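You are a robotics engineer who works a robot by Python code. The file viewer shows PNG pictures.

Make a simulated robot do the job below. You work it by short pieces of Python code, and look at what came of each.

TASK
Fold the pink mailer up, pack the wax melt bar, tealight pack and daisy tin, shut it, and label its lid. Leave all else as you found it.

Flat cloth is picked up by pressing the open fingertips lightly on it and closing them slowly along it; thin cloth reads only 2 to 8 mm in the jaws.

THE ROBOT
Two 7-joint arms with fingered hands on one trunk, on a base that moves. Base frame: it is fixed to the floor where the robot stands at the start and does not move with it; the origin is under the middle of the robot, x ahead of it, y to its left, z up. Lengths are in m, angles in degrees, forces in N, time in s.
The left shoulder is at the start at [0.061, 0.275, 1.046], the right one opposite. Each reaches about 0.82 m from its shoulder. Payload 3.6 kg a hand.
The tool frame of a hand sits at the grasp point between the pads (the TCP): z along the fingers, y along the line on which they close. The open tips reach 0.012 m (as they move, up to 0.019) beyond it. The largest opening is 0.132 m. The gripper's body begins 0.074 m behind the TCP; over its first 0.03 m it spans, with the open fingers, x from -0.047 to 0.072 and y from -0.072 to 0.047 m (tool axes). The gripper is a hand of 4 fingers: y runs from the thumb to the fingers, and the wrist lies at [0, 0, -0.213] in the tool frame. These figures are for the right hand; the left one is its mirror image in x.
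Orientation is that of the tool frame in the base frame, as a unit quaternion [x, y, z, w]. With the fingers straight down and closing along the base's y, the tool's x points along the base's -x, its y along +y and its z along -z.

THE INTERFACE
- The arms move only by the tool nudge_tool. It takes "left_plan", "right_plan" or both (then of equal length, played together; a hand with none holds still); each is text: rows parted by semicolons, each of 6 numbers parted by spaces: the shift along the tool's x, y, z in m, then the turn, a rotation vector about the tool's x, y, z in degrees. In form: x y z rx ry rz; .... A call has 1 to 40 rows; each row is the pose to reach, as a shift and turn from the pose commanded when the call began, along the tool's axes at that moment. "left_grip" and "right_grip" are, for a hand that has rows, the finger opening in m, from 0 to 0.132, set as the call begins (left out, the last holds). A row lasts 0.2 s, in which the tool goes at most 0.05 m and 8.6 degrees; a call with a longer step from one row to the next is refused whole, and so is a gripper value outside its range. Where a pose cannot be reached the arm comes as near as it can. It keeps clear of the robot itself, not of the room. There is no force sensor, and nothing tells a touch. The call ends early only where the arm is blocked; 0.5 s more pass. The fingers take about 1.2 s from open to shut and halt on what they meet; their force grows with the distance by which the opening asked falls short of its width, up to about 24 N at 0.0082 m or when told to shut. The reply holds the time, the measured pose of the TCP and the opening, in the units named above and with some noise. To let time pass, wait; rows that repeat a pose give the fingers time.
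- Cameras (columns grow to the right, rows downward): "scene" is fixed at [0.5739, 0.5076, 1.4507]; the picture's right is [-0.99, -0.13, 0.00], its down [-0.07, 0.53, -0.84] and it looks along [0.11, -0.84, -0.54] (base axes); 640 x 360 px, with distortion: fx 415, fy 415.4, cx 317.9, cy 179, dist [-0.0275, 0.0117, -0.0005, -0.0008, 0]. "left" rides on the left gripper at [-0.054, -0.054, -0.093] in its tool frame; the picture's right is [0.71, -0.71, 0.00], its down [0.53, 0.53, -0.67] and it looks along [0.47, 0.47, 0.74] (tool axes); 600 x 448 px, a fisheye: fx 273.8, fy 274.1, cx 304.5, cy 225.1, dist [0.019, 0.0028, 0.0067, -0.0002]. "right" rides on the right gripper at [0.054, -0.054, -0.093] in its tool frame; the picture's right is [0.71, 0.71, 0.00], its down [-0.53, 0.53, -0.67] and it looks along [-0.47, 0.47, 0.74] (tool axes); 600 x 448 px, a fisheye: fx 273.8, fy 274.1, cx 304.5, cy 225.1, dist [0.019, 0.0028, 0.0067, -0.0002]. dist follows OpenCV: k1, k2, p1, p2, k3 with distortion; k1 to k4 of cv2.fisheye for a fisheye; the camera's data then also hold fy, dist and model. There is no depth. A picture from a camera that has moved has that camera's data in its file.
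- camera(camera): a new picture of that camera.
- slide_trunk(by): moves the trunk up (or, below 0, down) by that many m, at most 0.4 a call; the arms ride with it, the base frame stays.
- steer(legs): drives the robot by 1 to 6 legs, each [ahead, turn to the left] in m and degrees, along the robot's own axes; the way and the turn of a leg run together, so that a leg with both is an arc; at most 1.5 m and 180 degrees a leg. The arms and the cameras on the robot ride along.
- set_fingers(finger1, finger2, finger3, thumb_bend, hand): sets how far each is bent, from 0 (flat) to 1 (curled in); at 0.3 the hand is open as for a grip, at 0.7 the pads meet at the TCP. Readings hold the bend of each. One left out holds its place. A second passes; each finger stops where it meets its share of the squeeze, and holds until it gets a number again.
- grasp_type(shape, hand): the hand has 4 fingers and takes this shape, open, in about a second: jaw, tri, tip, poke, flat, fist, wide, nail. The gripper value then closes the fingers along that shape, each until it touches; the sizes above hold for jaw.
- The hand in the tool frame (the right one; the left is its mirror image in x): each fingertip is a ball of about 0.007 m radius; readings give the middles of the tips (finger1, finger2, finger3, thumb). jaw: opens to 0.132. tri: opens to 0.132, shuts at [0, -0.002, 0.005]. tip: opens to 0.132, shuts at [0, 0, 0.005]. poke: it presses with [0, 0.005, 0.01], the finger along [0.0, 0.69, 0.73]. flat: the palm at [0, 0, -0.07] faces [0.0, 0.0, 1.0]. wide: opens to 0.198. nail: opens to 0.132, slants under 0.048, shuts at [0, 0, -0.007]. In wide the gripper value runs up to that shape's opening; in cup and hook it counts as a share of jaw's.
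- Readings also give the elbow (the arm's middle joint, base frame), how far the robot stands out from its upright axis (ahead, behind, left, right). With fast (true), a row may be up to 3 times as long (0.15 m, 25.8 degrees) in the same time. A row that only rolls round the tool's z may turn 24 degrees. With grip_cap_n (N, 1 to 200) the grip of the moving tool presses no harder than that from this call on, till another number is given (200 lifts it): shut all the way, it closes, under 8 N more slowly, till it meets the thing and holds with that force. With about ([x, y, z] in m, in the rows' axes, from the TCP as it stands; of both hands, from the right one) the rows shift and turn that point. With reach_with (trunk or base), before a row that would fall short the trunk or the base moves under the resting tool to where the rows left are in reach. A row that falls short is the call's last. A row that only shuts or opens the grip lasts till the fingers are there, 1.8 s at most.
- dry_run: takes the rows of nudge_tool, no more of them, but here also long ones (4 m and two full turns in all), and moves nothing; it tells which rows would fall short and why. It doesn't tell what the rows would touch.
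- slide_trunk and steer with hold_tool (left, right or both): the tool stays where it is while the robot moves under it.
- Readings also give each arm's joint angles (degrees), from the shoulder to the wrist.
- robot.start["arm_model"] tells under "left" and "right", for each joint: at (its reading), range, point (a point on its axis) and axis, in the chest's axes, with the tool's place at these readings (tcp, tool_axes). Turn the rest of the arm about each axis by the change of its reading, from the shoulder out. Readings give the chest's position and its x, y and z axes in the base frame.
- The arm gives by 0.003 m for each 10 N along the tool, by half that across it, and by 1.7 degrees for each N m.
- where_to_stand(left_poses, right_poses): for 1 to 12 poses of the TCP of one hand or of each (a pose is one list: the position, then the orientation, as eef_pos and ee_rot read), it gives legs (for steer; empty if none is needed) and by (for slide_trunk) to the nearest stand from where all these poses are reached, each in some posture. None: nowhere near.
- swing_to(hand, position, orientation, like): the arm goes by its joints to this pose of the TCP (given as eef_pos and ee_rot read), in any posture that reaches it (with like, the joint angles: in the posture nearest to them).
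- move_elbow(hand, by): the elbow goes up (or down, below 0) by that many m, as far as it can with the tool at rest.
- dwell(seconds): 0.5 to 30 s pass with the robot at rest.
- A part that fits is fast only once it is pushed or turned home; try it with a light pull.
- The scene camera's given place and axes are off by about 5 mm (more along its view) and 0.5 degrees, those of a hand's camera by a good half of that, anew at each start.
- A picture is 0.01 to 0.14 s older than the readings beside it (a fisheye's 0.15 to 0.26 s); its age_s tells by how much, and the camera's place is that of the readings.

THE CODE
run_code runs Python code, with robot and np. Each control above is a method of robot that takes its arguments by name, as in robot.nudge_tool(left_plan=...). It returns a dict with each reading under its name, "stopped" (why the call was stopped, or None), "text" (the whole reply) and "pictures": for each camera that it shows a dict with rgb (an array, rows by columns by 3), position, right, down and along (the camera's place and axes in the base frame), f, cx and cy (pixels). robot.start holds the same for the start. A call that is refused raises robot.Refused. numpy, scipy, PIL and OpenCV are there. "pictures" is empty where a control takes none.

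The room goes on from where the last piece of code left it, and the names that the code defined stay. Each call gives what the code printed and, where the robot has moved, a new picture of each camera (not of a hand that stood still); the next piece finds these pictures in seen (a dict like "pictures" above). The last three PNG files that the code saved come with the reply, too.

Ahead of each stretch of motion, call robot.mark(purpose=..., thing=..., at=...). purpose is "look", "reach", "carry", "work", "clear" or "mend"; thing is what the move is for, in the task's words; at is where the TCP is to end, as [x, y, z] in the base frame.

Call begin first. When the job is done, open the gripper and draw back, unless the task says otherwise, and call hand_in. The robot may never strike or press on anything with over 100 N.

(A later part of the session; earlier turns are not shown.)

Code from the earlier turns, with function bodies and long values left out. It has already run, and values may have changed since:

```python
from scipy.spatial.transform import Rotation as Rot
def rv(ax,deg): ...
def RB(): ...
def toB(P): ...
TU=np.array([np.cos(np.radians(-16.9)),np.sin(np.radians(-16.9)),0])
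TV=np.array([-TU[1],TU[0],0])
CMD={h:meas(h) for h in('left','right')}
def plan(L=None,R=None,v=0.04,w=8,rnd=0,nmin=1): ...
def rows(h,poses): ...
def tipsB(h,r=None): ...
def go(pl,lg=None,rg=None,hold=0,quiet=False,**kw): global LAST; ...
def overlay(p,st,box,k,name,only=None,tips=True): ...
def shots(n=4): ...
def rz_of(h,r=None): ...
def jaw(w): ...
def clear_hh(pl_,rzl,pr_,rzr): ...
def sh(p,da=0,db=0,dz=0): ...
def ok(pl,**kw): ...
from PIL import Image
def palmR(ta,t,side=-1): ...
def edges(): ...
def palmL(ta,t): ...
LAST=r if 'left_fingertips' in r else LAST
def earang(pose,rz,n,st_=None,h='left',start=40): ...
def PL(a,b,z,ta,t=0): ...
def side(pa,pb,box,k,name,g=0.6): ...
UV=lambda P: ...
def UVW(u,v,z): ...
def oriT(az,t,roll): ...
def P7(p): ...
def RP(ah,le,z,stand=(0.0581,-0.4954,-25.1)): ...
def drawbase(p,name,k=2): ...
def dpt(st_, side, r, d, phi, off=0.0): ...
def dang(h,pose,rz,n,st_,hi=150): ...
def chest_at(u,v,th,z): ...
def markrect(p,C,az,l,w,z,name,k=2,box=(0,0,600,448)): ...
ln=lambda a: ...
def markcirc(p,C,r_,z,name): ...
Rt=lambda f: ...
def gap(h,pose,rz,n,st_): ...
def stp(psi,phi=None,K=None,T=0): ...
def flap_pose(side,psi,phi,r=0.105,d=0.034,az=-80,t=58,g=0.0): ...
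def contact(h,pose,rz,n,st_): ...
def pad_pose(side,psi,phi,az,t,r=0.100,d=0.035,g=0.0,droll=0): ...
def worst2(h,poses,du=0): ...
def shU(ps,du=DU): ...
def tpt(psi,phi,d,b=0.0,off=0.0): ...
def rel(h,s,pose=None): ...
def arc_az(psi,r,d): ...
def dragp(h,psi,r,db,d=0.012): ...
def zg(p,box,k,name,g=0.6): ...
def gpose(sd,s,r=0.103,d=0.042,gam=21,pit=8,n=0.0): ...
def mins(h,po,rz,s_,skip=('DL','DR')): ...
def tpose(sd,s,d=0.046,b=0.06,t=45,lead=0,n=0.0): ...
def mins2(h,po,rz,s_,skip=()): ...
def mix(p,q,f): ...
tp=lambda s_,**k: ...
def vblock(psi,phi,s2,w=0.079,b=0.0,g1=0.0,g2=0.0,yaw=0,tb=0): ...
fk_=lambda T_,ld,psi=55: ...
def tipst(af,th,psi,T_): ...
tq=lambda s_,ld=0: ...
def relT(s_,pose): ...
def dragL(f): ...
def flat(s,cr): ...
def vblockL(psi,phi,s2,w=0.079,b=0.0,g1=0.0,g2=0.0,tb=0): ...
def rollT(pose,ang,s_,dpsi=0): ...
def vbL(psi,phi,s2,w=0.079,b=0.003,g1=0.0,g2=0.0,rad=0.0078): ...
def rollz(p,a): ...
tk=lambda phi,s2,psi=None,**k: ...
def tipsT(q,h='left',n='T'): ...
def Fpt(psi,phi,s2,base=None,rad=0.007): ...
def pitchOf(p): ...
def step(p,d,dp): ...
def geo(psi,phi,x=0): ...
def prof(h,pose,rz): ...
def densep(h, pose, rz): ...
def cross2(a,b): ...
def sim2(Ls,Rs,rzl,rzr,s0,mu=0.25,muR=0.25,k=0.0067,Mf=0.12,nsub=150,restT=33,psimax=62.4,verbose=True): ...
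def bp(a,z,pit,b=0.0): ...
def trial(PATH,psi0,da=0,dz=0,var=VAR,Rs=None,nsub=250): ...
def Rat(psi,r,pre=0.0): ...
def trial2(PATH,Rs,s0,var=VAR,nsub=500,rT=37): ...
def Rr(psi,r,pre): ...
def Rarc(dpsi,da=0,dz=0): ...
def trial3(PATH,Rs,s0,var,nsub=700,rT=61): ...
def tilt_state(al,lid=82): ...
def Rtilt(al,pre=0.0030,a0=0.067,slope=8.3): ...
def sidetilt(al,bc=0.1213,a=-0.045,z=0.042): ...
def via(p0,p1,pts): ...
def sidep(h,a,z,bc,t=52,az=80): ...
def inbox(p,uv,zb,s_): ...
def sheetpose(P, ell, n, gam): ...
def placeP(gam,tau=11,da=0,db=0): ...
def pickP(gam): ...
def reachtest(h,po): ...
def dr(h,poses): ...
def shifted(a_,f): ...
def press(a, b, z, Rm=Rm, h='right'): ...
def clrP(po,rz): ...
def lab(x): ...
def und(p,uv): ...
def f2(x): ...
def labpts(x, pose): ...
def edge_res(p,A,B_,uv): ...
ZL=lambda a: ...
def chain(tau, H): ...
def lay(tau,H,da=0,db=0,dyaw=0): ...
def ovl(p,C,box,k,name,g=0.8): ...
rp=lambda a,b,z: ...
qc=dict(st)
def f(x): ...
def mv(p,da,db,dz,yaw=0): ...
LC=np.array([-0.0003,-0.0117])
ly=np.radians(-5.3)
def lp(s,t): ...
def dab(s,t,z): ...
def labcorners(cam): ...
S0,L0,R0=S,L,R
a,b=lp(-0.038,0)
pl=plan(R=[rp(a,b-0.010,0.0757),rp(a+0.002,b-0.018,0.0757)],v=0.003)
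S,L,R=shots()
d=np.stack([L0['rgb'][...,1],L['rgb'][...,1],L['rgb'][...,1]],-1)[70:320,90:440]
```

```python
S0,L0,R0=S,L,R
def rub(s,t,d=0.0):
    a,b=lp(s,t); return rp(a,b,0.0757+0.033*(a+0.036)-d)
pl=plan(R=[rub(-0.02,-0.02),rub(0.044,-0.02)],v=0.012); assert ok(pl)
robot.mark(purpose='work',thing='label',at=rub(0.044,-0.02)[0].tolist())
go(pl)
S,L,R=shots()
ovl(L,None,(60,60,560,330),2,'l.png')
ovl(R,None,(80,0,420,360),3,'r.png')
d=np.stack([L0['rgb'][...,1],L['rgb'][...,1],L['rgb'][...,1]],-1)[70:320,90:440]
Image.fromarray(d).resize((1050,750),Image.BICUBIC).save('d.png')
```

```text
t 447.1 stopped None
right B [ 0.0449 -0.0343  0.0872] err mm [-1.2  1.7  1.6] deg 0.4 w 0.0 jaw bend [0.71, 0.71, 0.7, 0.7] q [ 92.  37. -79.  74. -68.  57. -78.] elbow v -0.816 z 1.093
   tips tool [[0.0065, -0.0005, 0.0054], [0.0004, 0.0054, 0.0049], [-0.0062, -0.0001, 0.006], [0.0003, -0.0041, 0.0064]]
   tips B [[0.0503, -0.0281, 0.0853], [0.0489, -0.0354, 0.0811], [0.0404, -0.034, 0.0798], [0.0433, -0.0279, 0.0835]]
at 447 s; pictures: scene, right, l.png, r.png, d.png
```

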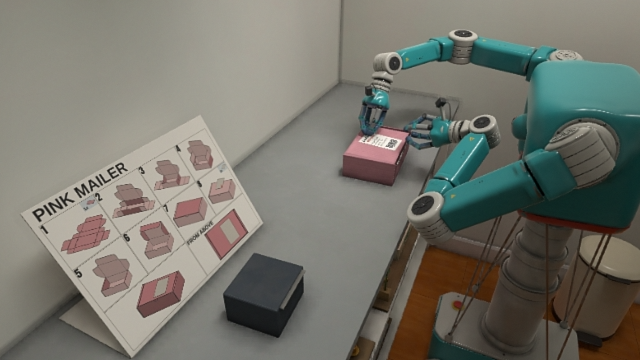

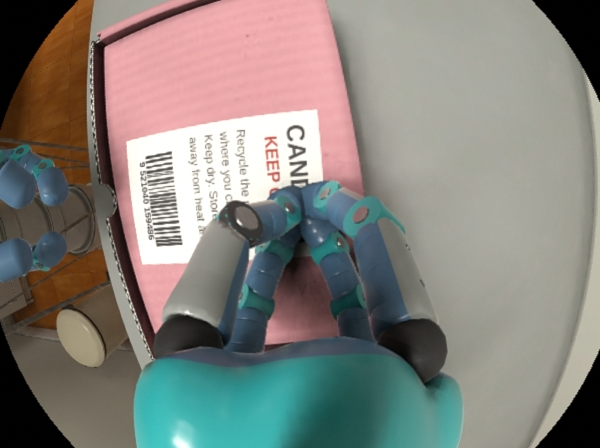

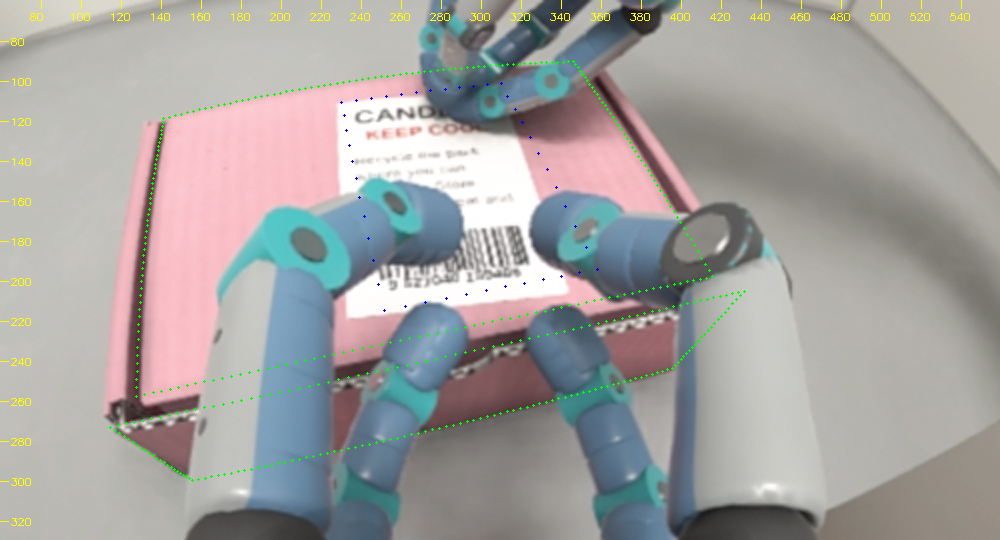

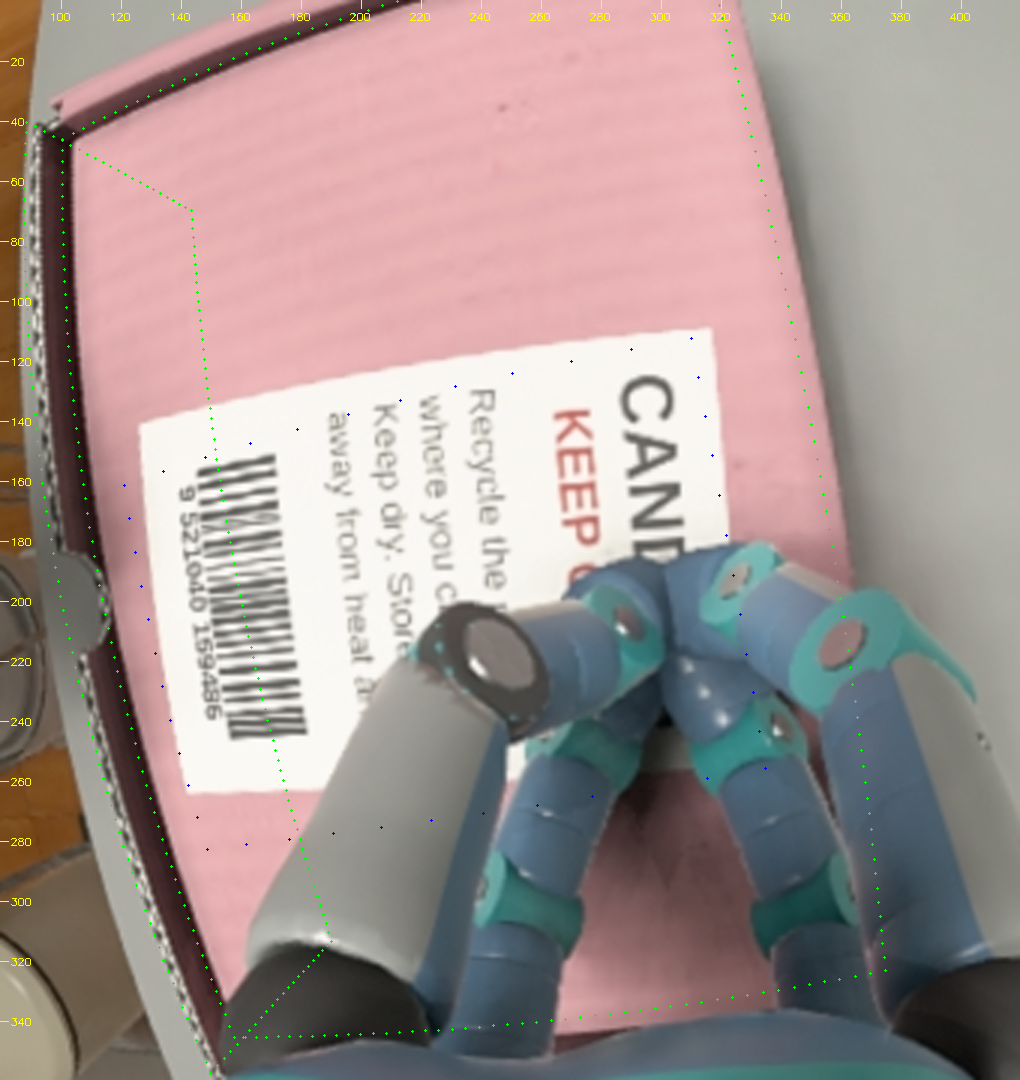

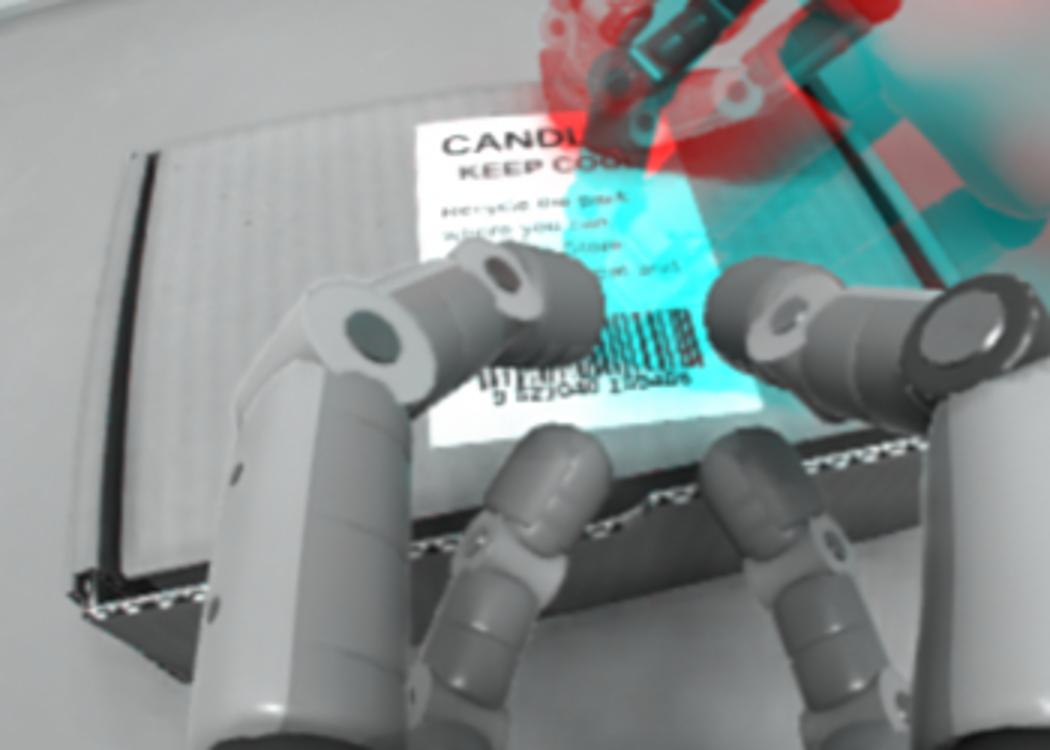

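```python
pL=CMD['left']
print('elbow',np.array(LAST['left_elbow'])@TU,np.array(LAST['left_elbow'])@TV,LAST['left_elbow'][2])
q1=sh(pL,-0.008,0.03,0.04); q2=sh(pL,-0.015,0.12,0.11)
pl=plan(L=[q1,q2],R=[rub(0.044,0.02,0.0008),rub(-0.044,0.02,0.0005)],v=0.015,rnd=0)
print(ok(pl),len(pl['left']))
for i,(l_,r_) in enumerate(zip(pl['left'],pl['right'])):
    print(i,toB(l_[0]).round(3),clear_hh(l_,jaw(0.09),r_,rz_of('right')),mins2('left',l_,jaw(0.06),qc))
r=robot.dry_run(left_plan=rows('left',pl['left'])); print(r['text'][:900])
```

```text
elbow 0.46569665225792956 -0.155433580914026 0.8683
['left hand would fall short: row 5, 6, 7, 8, 9, 10, 11 (row 5: joint 4, 7 at its end (1 is at the shoulder); short by 0.005 m and 0.0 degrees; the last pose is in reach with the trunk moved by -0.15 m; with reach_with the robot looks for a place from which the ']
False 11
0 [-0.095  0.005  0.134] (0.0796, 'thd', 'palm') []
1 [-0.097  0.013  0.146] (0.0831, 'thd', 'palm') []
2 [-0.099  0.022  0.158] (0.0863, 'thd', 'palm') []
3 [-0.101  0.033  0.168] (0.0853, 'thd', 'palm') []
4 [-0.102  0.045  0.177] (0.0826, 'thd', 'palm') []
5 [-0.103  0.057  0.186] (0.0827, 'thd', 'palm') []
6 [-0.103  0.068  0.196] (0.0835, 'thd', 'palm') []
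7 [-0.104  0.08   0.205] (0.08, 'thd', 'cam') []
8 [-0.105  0.092  0.214] (0.0761, 'thd', 'cam') []
9 [-0.106  0.104  0.223] (0.0752, 'thd', 'cam') []
10 [-0.107  0.116  0.232] (0.0775, 'thd', 'cam') []
left hand would fall short: row 5, 6, 7, 8, 9, 10, 11 (row 5: joint 4, 7 at its end (1 is at the shoulder); short by 0.005 m and 0.0 degrees; the last pose is in reach with the trunk moved by -0.15 m; with reach_with the robot looks for a place from which the rows are in reach)
left fingertips at the last pose, as now bent (base frame): [[0.465, -0.488, 1.044], [0.457, -0.486, 1.017], [0.442, -0.51, 1.02], [0.451, -0.511, 1.046]]
at 447 s; pictures: scene
```

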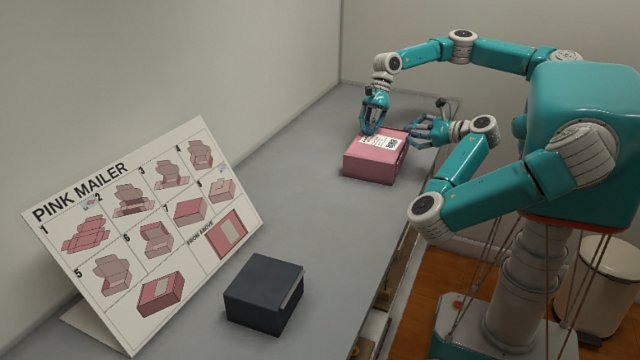

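```python
def tp(p,da,db,dz,yaw,pitch):
    Q=rv([0,0,1],yaw)@Rot.from_rotvec(np.radians(pitch)*(RB()@[0,1,0])).as_matrix()
    return (p[0]+RB()@[da,db,dz],Q@p[1])
for c in [(0.0,0.12,0.11,0,-15),(0.0,0.12,0.11,-15,0),(0.01,0.14,0.12,-10,-15),(0.0,0.12,0.11,0,25),(0.03,0.15,0.10,0,0),(0.0,0.15,0.10,-25,-10)]:
    q2=tp(pL,*c); q1=tp(pL,c[0]*0.1,c[1]*0.3,c[2]*0.4,c[3]*0.4,c[4]*0.4)
    pl=plan(L=[q1,q2],R=[rub(0.044,0.02,0.0008),rub(-0.044,0.02,0.0005)],v=0.015,rnd=0)
    print(c,ok(pl),len(pl['left']),min(clear_hh(l_,jaw(0.09),r_,rz_of('right'))[0] for l_,r_ in zip(pl['left'],pl['right'])))
```

```text
['left hand would fall short: row 6, 7, 8, 9, 10, 11 (row 6: joint 4, 7 at its end (1 is at the shoulder); short by 0.012 m and 1.0 degrees; the last pose is in reach with the trunk moved by 0.15 m; with reach_with the robot looks for a place from which the rows']
(0.0, 0.12, 0.11, 0, -15) False 11 0.0589
['left hand would fall short: row 5, 6, 7, 8, 9, 10, 11 (row 5: joint 4, 7 at its end (1 is at the shoulder); short by 0.011 m and 1.0 degrees; the last pose is in reach with the trunk moved by -0.1 m; with reach_with the robot looks for a place from which the r']
(0.0, 0.12, 0.11, -15, 0) False 11 0.0711
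['left hand would fall short: row 5, 6, 7, 8, 9, 10, 11, 12, 13 (row 5: joint 4, 7 at its end (1 is at the shoulder); short by 0.003 m and 0.0 degrees; the last pose is in reach with the trunk moved by 0.15 m; with reach_with the robot looks for a place from whi']
(0.01, 0.14, 0.12, -10, -15) False 13 0.0702
(0.0, 0.12, 0.11, 0, 25) True 11 0.0524
['left hand would fall short: row 6, 7, 8, 9, 10, 11, 12, 13 (row 6: joint 4, 7 at its end (1 is at the shoulder); short by 0.005 m and 0.0 degrees; the last pose is in reach with the trunk moved by -0.05 m; with reach_with the robot looks for a place from which']
(0.03, 0.15, 0.1, 0, 0) False 13 0.0566
['left hand would fall short: row 4, 5, 6, 7, 8, 9, 10, 11, 12, 13 (row 4: joint 4, 7 at its end (1 is at the shoulder); short by 0.003 m and 1.0 degrees; the last pose is in reach with the trunk moved by 0.05 m; with reach_with the robot looks for a place from ']
(0.0, 0.15, 0.1, -25, -10) False 13 0.0801
at 447 s; pictures: scene
```

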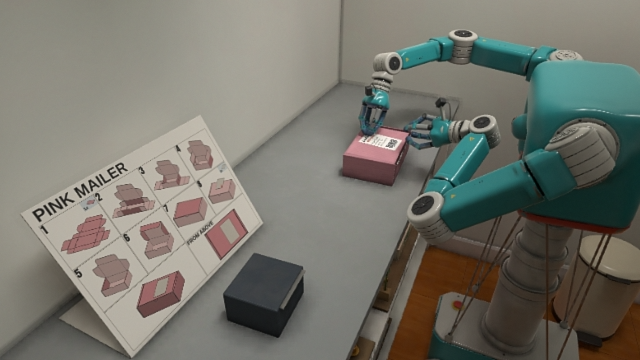

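```python
c=(-0.005,0.14,0.12,0,30)
q2=tp(pL,*c); q1=tp(pL,c[0]*0.1,c[1]*0.3,c[2]*0.4,c[3]*0.4,c[4]*0.4)
pl=plan(L=[q1,q2],R=[rub(0.044,0.02,0.0008),rub(-0.044,0.02,0.0005)],v=0.016,rnd=0)
print([mins2('left',l_,jaw(0.07),qc) for l_ in [pL]+pl['left'][:3]])
hh=min(clear_hh(l_,jaw(0.07),r_,rz_of('right'))[0] for l_,r_ in zip(pl['left'],pl['right'])); print(hh)
m=[int(x.split()[-1]) for x in mins2('left',pL,jaw(0.07),qc)]
assert ok(pl) and hh>0.03 and min(m+[99])>3
robot.mark(purpose='work',thing='label',at=rub(-0.044,0.02)[0].tolist())
go(pl,lg=0.07)
S,L,R=shots()
ovl(R,None,(140,0,480,400),3,'r.png')
ovl(S,None,(325,95,425,190),9,'s.png')
```

```text
[['F-f2d 11', 'lid-f2d 18', 'T-f2d 18'], [], [], []]
0.0668
t 450.0 stopped None
left B [-0.0977  0.1354  0.2427] err mm [-0.5 -0.2  0.4] deg 0.3 w 0.0697 jaw bend [0.49, 0.49, 0.49, 0.49] q [  77.   57.  -32.  140.   71.  -99. -138.] elbow v -0.001 z 1.077
   tips tool [[-0.0427, 0.0002, 0.0045], [-0.0002, 0.0407, 0.0047], [0.0424, 0.0, 0.0056], [0.0009, -0.0416, 0.0056]]
   tips B [[-0.0663, 0.163, 0.2523], [-0.1103, 0.1612, 0.2134], [-0.1226, 0.105, 0.2259], [-0.0787, 0.1053, 0.265]]
right B [-0.0378  0.0116  0.085 ] err mm [ 0.  -0.4  2.6] deg 0.3 w 0.0 jaw bend [0.71, 0.71, 0.7, 0.7] q [ 98.  40. -86.  96. -75.  47. -57.] elbow v -0.822 z 1.119
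   tips tool [[0.0065, -0.0005, 0.0054], [0.0004, 0.0054, 0.0049], [-0.0062, -0.0001, 0.006], [0.0003, -0.0041, 0.0064]]
   tips B [[-0.0324, 0.0178, 0.0831], [-0.0338, 0.0105, 0.079], [-0.0422, 0.012, 0.0776], [-0.0394, 0.018, 0.0813]]
at 450 s; pictures: scene, right, left, r.png, s.png
```

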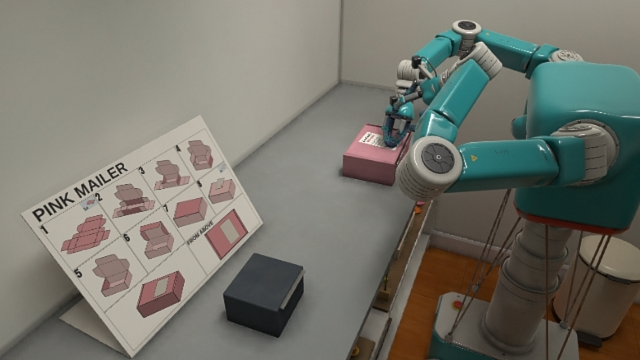

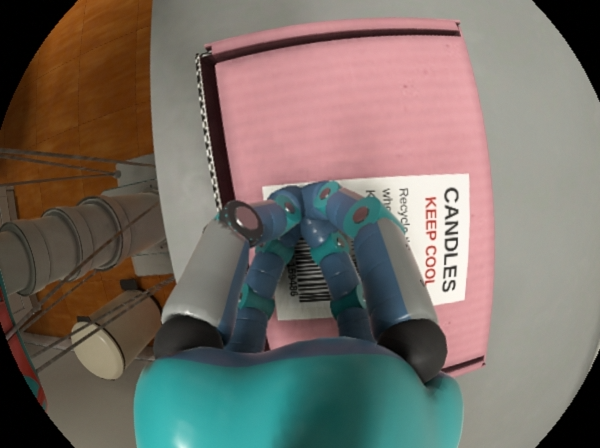

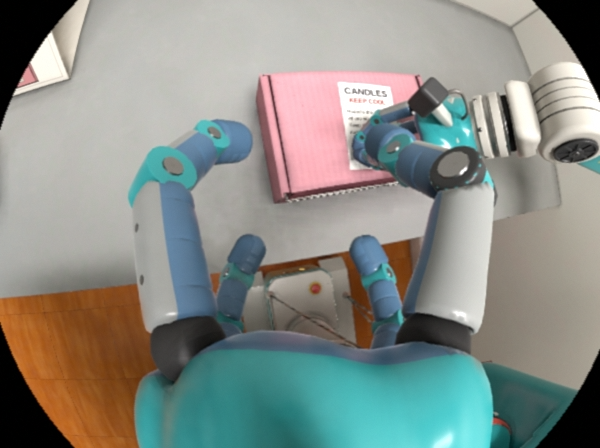

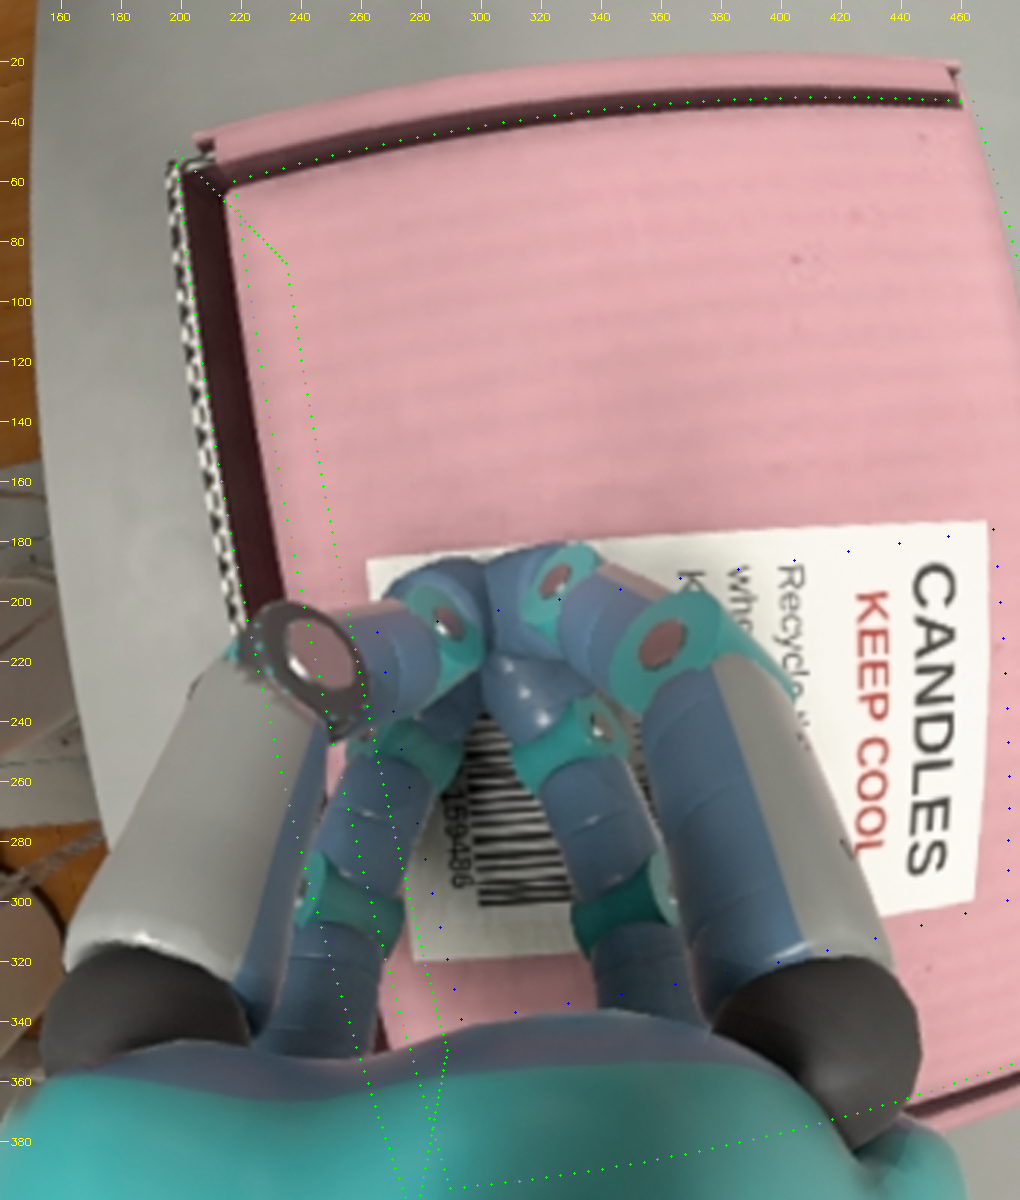

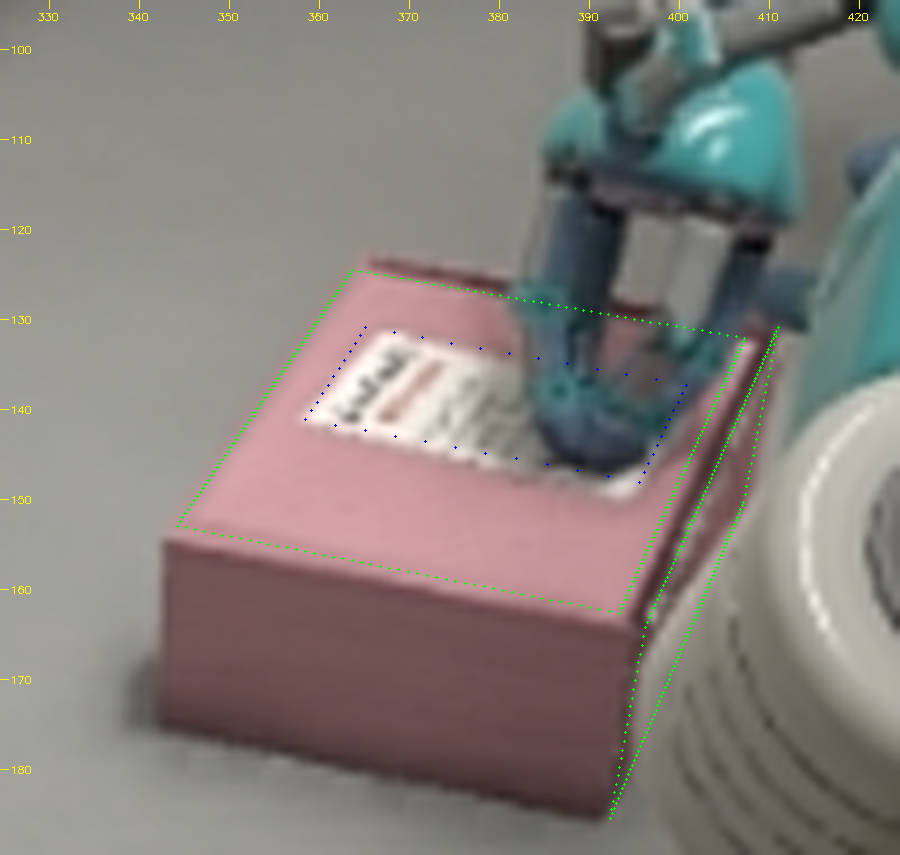

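```python
pR=CMD['right']
r1=sh(pR,0,-0.01,0.055); r2=sh(pR,-0.03,-0.085,0.16)
assert ok(plan(R=[r1,r2],v=0.03))
print(mins2('right',r1,jaw(0.07),qc),clear_hh(CMD['left'],rz_of('left'),r2,jaw(0.07)),clear_hh(CMD['left'],rz_of('left'),r1,jaw(0.07)))
robot.mark(purpose='clear',thing='pink mailer',at=r2[0].tolist())
go(plan(R=[r1],v=0.028),quiet=True)
pl=plan(R=[r2],v=0.035); assert ok(pl)
go(pl,rg=0.07)
S,L,R=shots()
zg(L,(240,50,460,220),5,'l.png',1.0)
zg(R,(150,0,480,260),3,'r.png',0.9)
zg(S,(325,95,425,190),9,'s.png',0.8)
```

```text
[] (0.1314, 'thm', 'thm') (0.0722, 'thd', 'cam')
t 452.0 stopped None
right B [-0.0677 -0.0739  0.2447] err mm [ 0.1 -0.9  2.3] deg 0.2 w 0.0696 jaw bend [0.49, 0.49, 0.49, 0.49] q [106.  59. -74. 103. -59.  64. -62.] elbow v -0.901 z 1.191
   tips tool [[0.0413, 0.0004, 0.0048], [0.0005, 0.0408, 0.006], [-0.0416, 0.0001, 0.0065], [0.0004, -0.0414, 0.005]]
   tips B [[-0.0339, -0.0525, 0.256], [-0.0426, -0.0996, 0.2244], [-0.1004, -0.09, 0.2236], [-0.0914, -0.0416, 0.2563]]
at 452 s; pictures: scene, right, l.png, r.png, s.png
```

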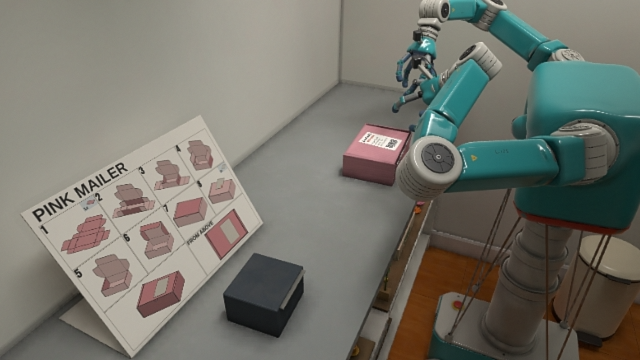

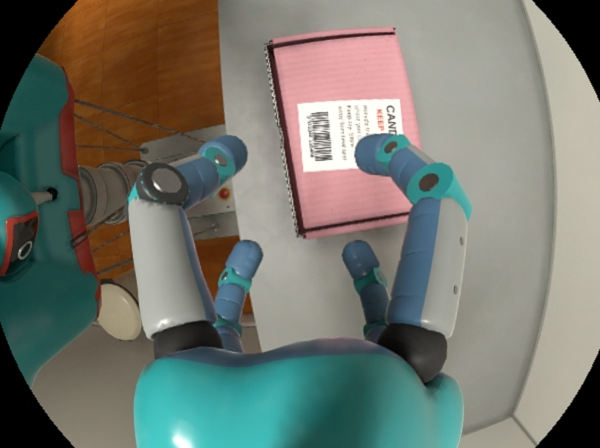

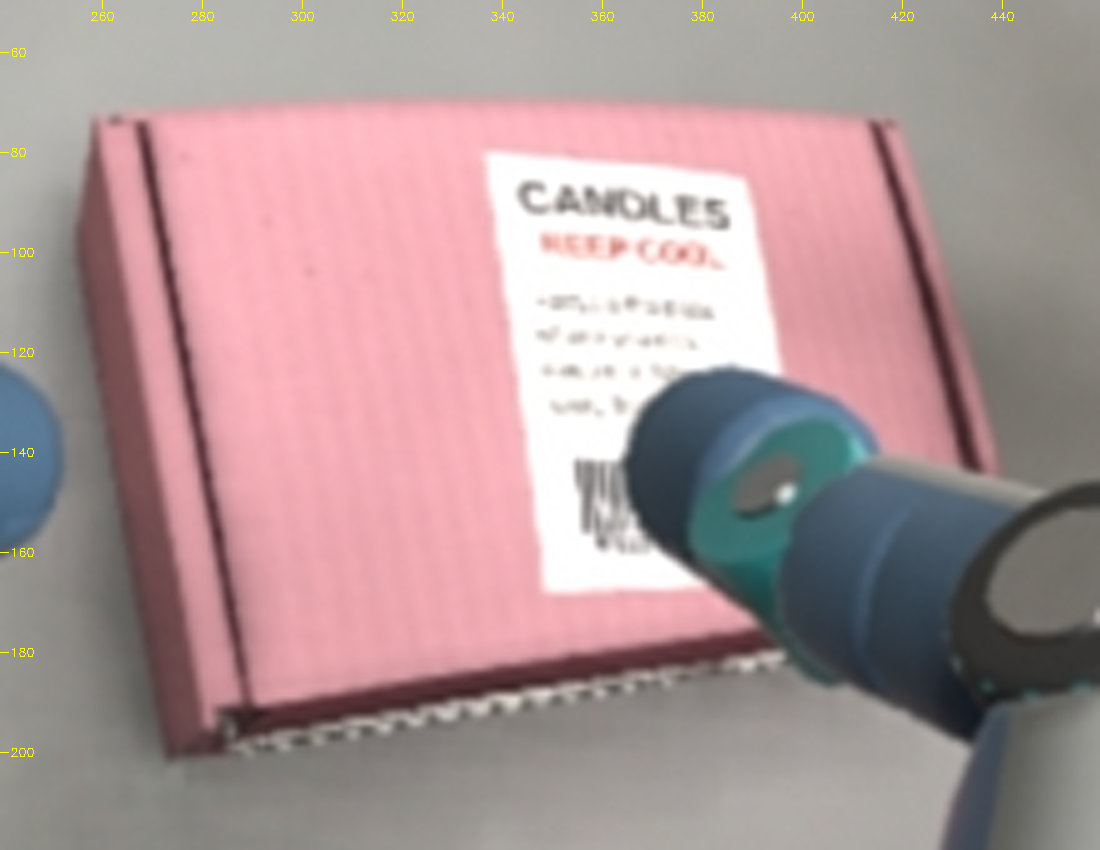

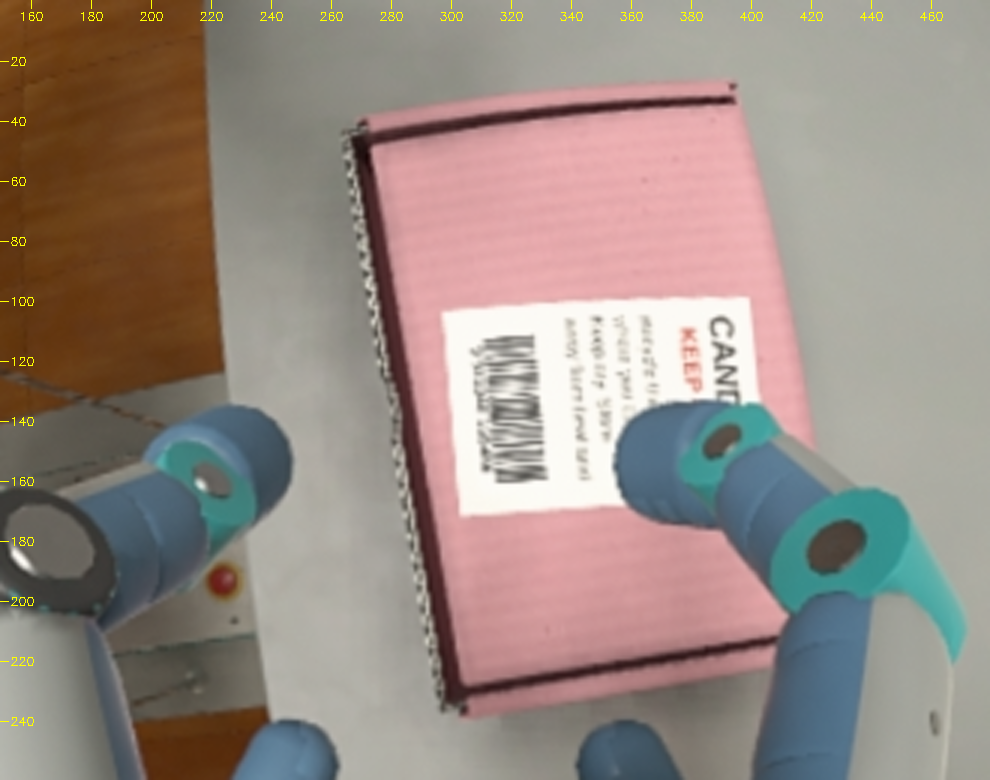

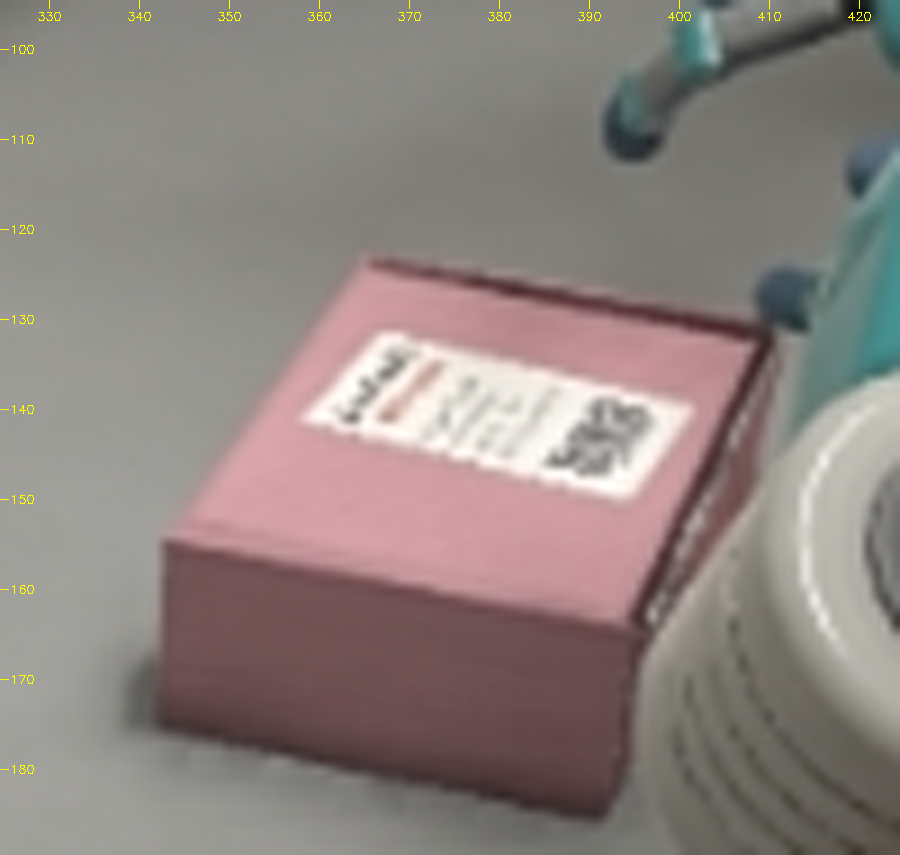

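```python
print({k:(round(float(v),3) if np.isscalar(v) else v) for k,v in qc.items()} if isinstance(qc,dict) else qc)
A=robot.start['pictures']['scene']['rgb']
Image.fromarray(np.vstack([A,S['rgb']])).resize((1280,1440),Image.BICUBIC).save('cmp.png')
overlay(L,qc,(240,50,460,220),5,'l.png',only=['lid','F','K'])
overlay(R,qc,(240,10,440,260),4,'r.png',only=['lid','F','K'])
```

```text
{'F': 86.878, 'K': 88.5, 'lid': 92.3, 'FL': 90.0, 'FR': 90.0, 'KL': 90.0, 'KR': 90.0, 'OR': 90.0, 'SR': 85.0, 'IR': 94.0, 'DR': 89.668, 'DL': 89.668, 'OL': 90.0, 'SL': 88.0, 'IL': 92.0, 'T': 87.0, 'z': 0.001, 'ry': 0.0}
at 452 s; pictures: cmp.png, l.png, r.png
```

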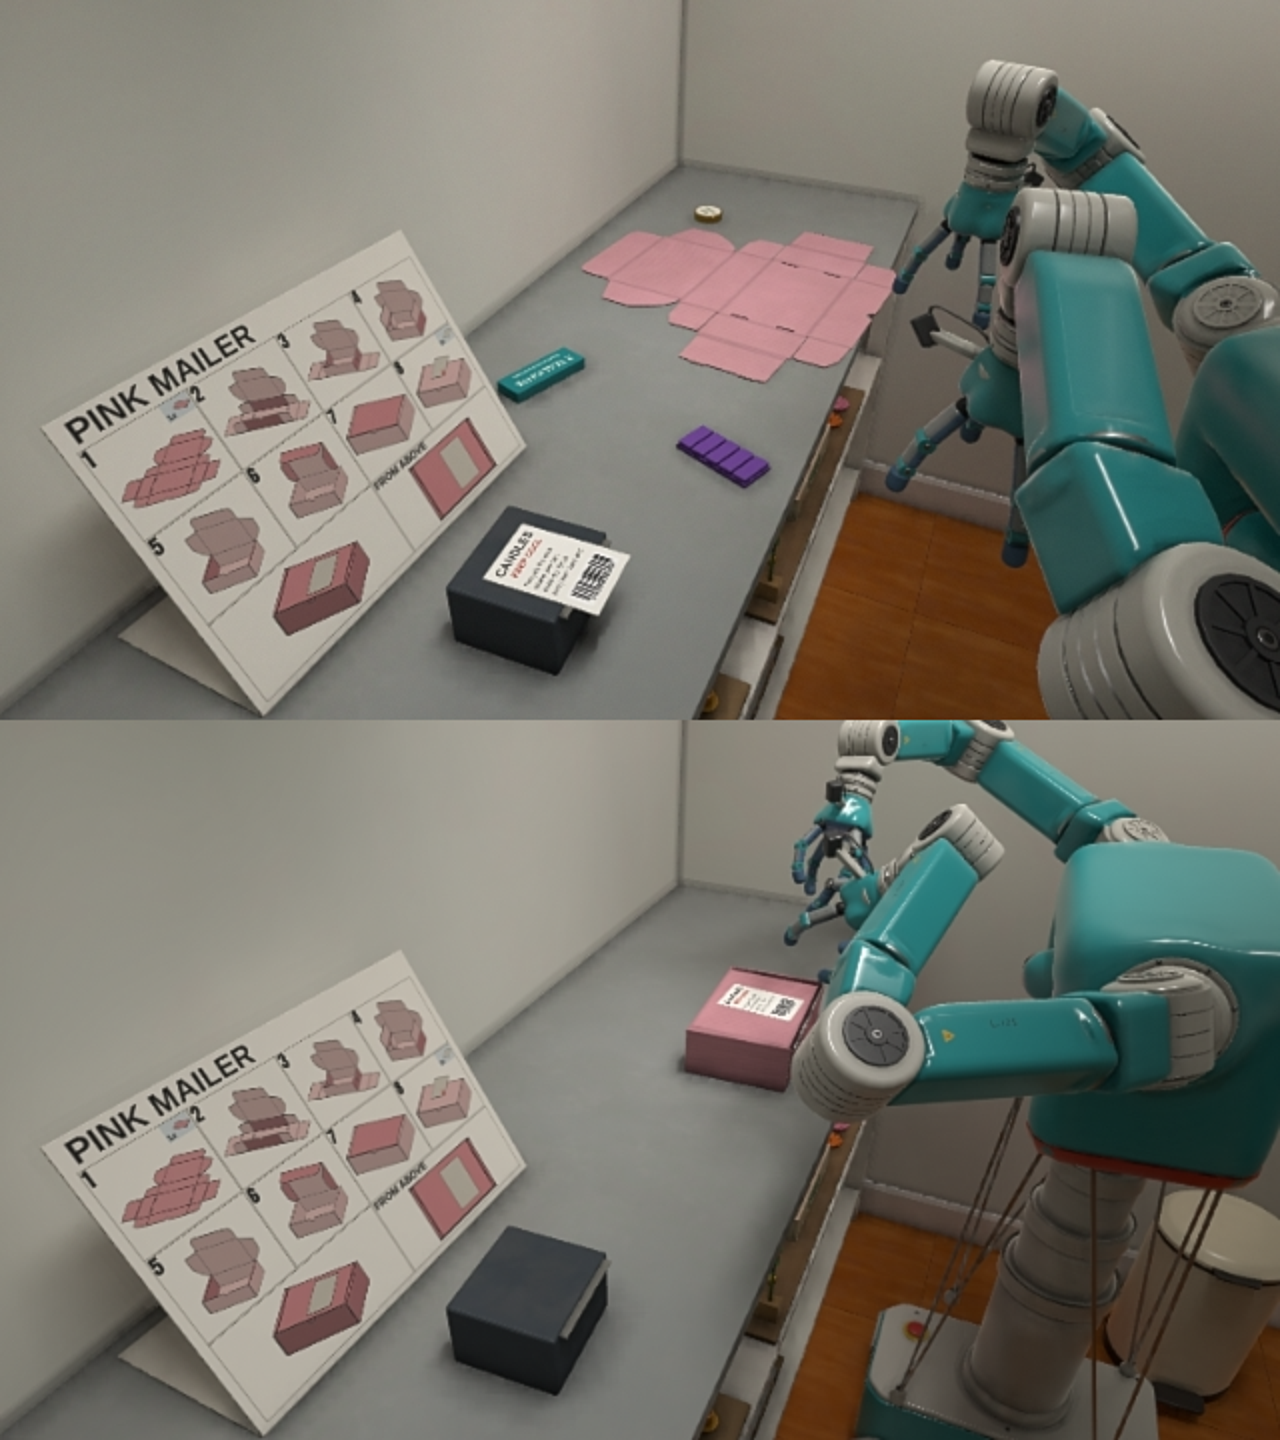

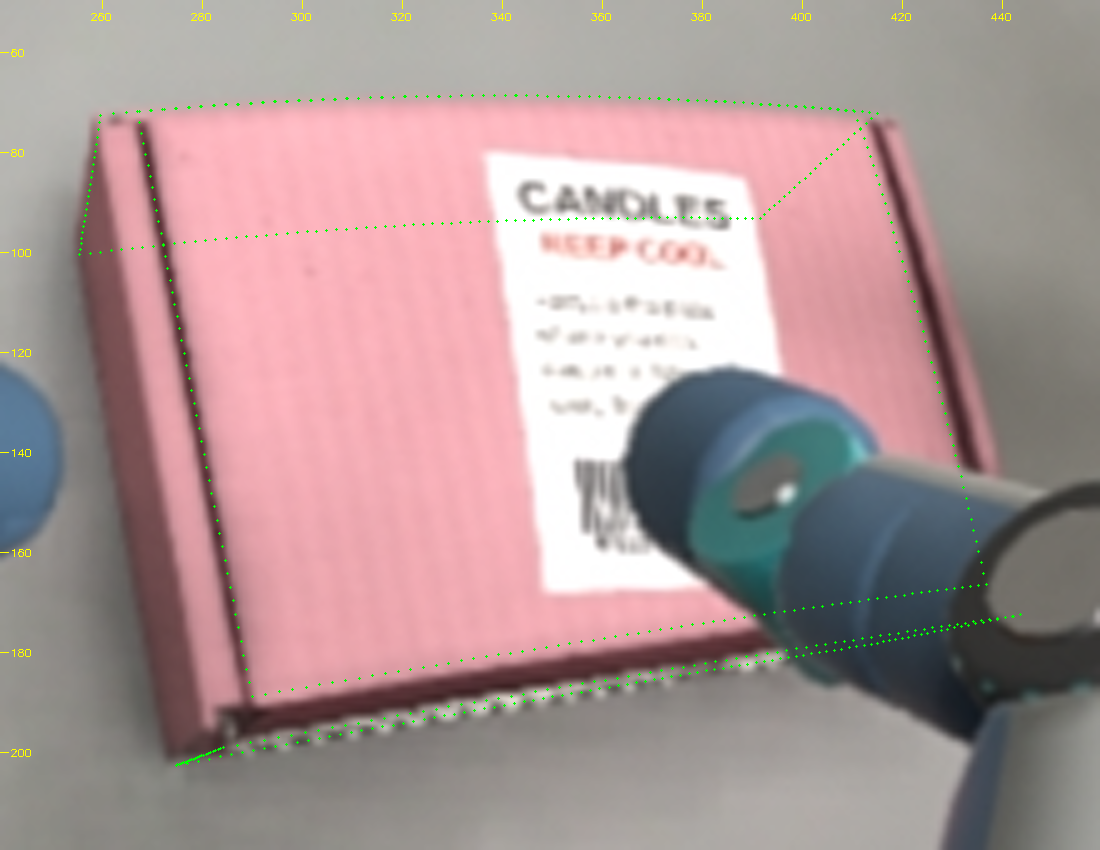

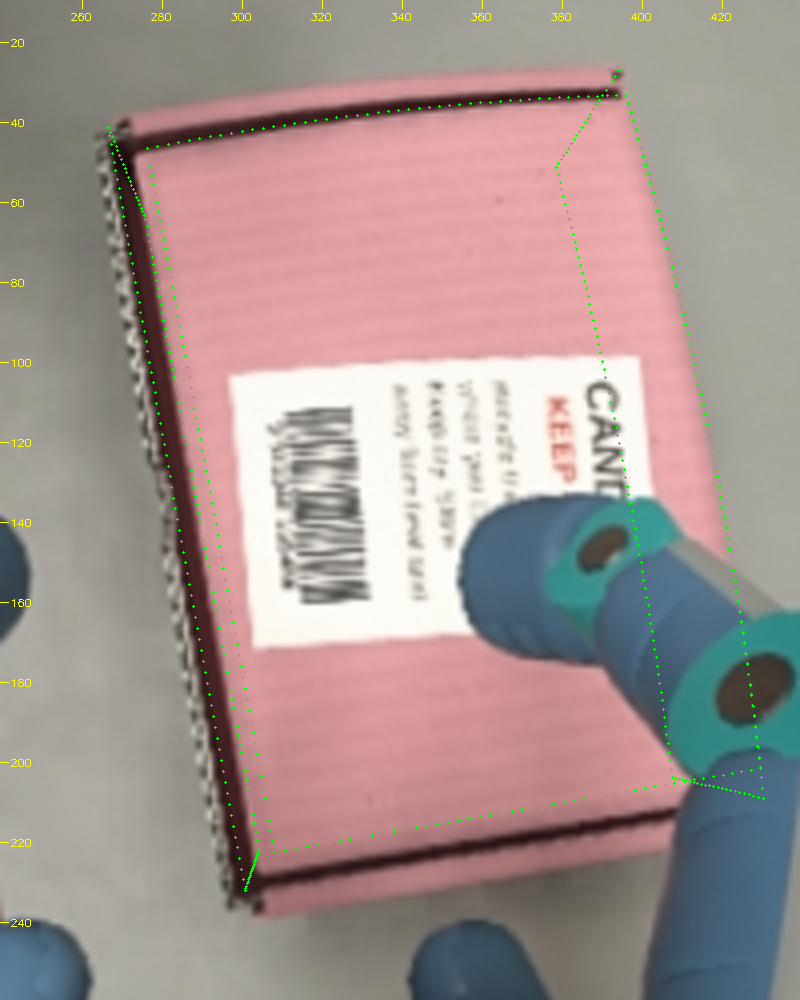

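Request:
hand_in()

```text
Handed in.
```

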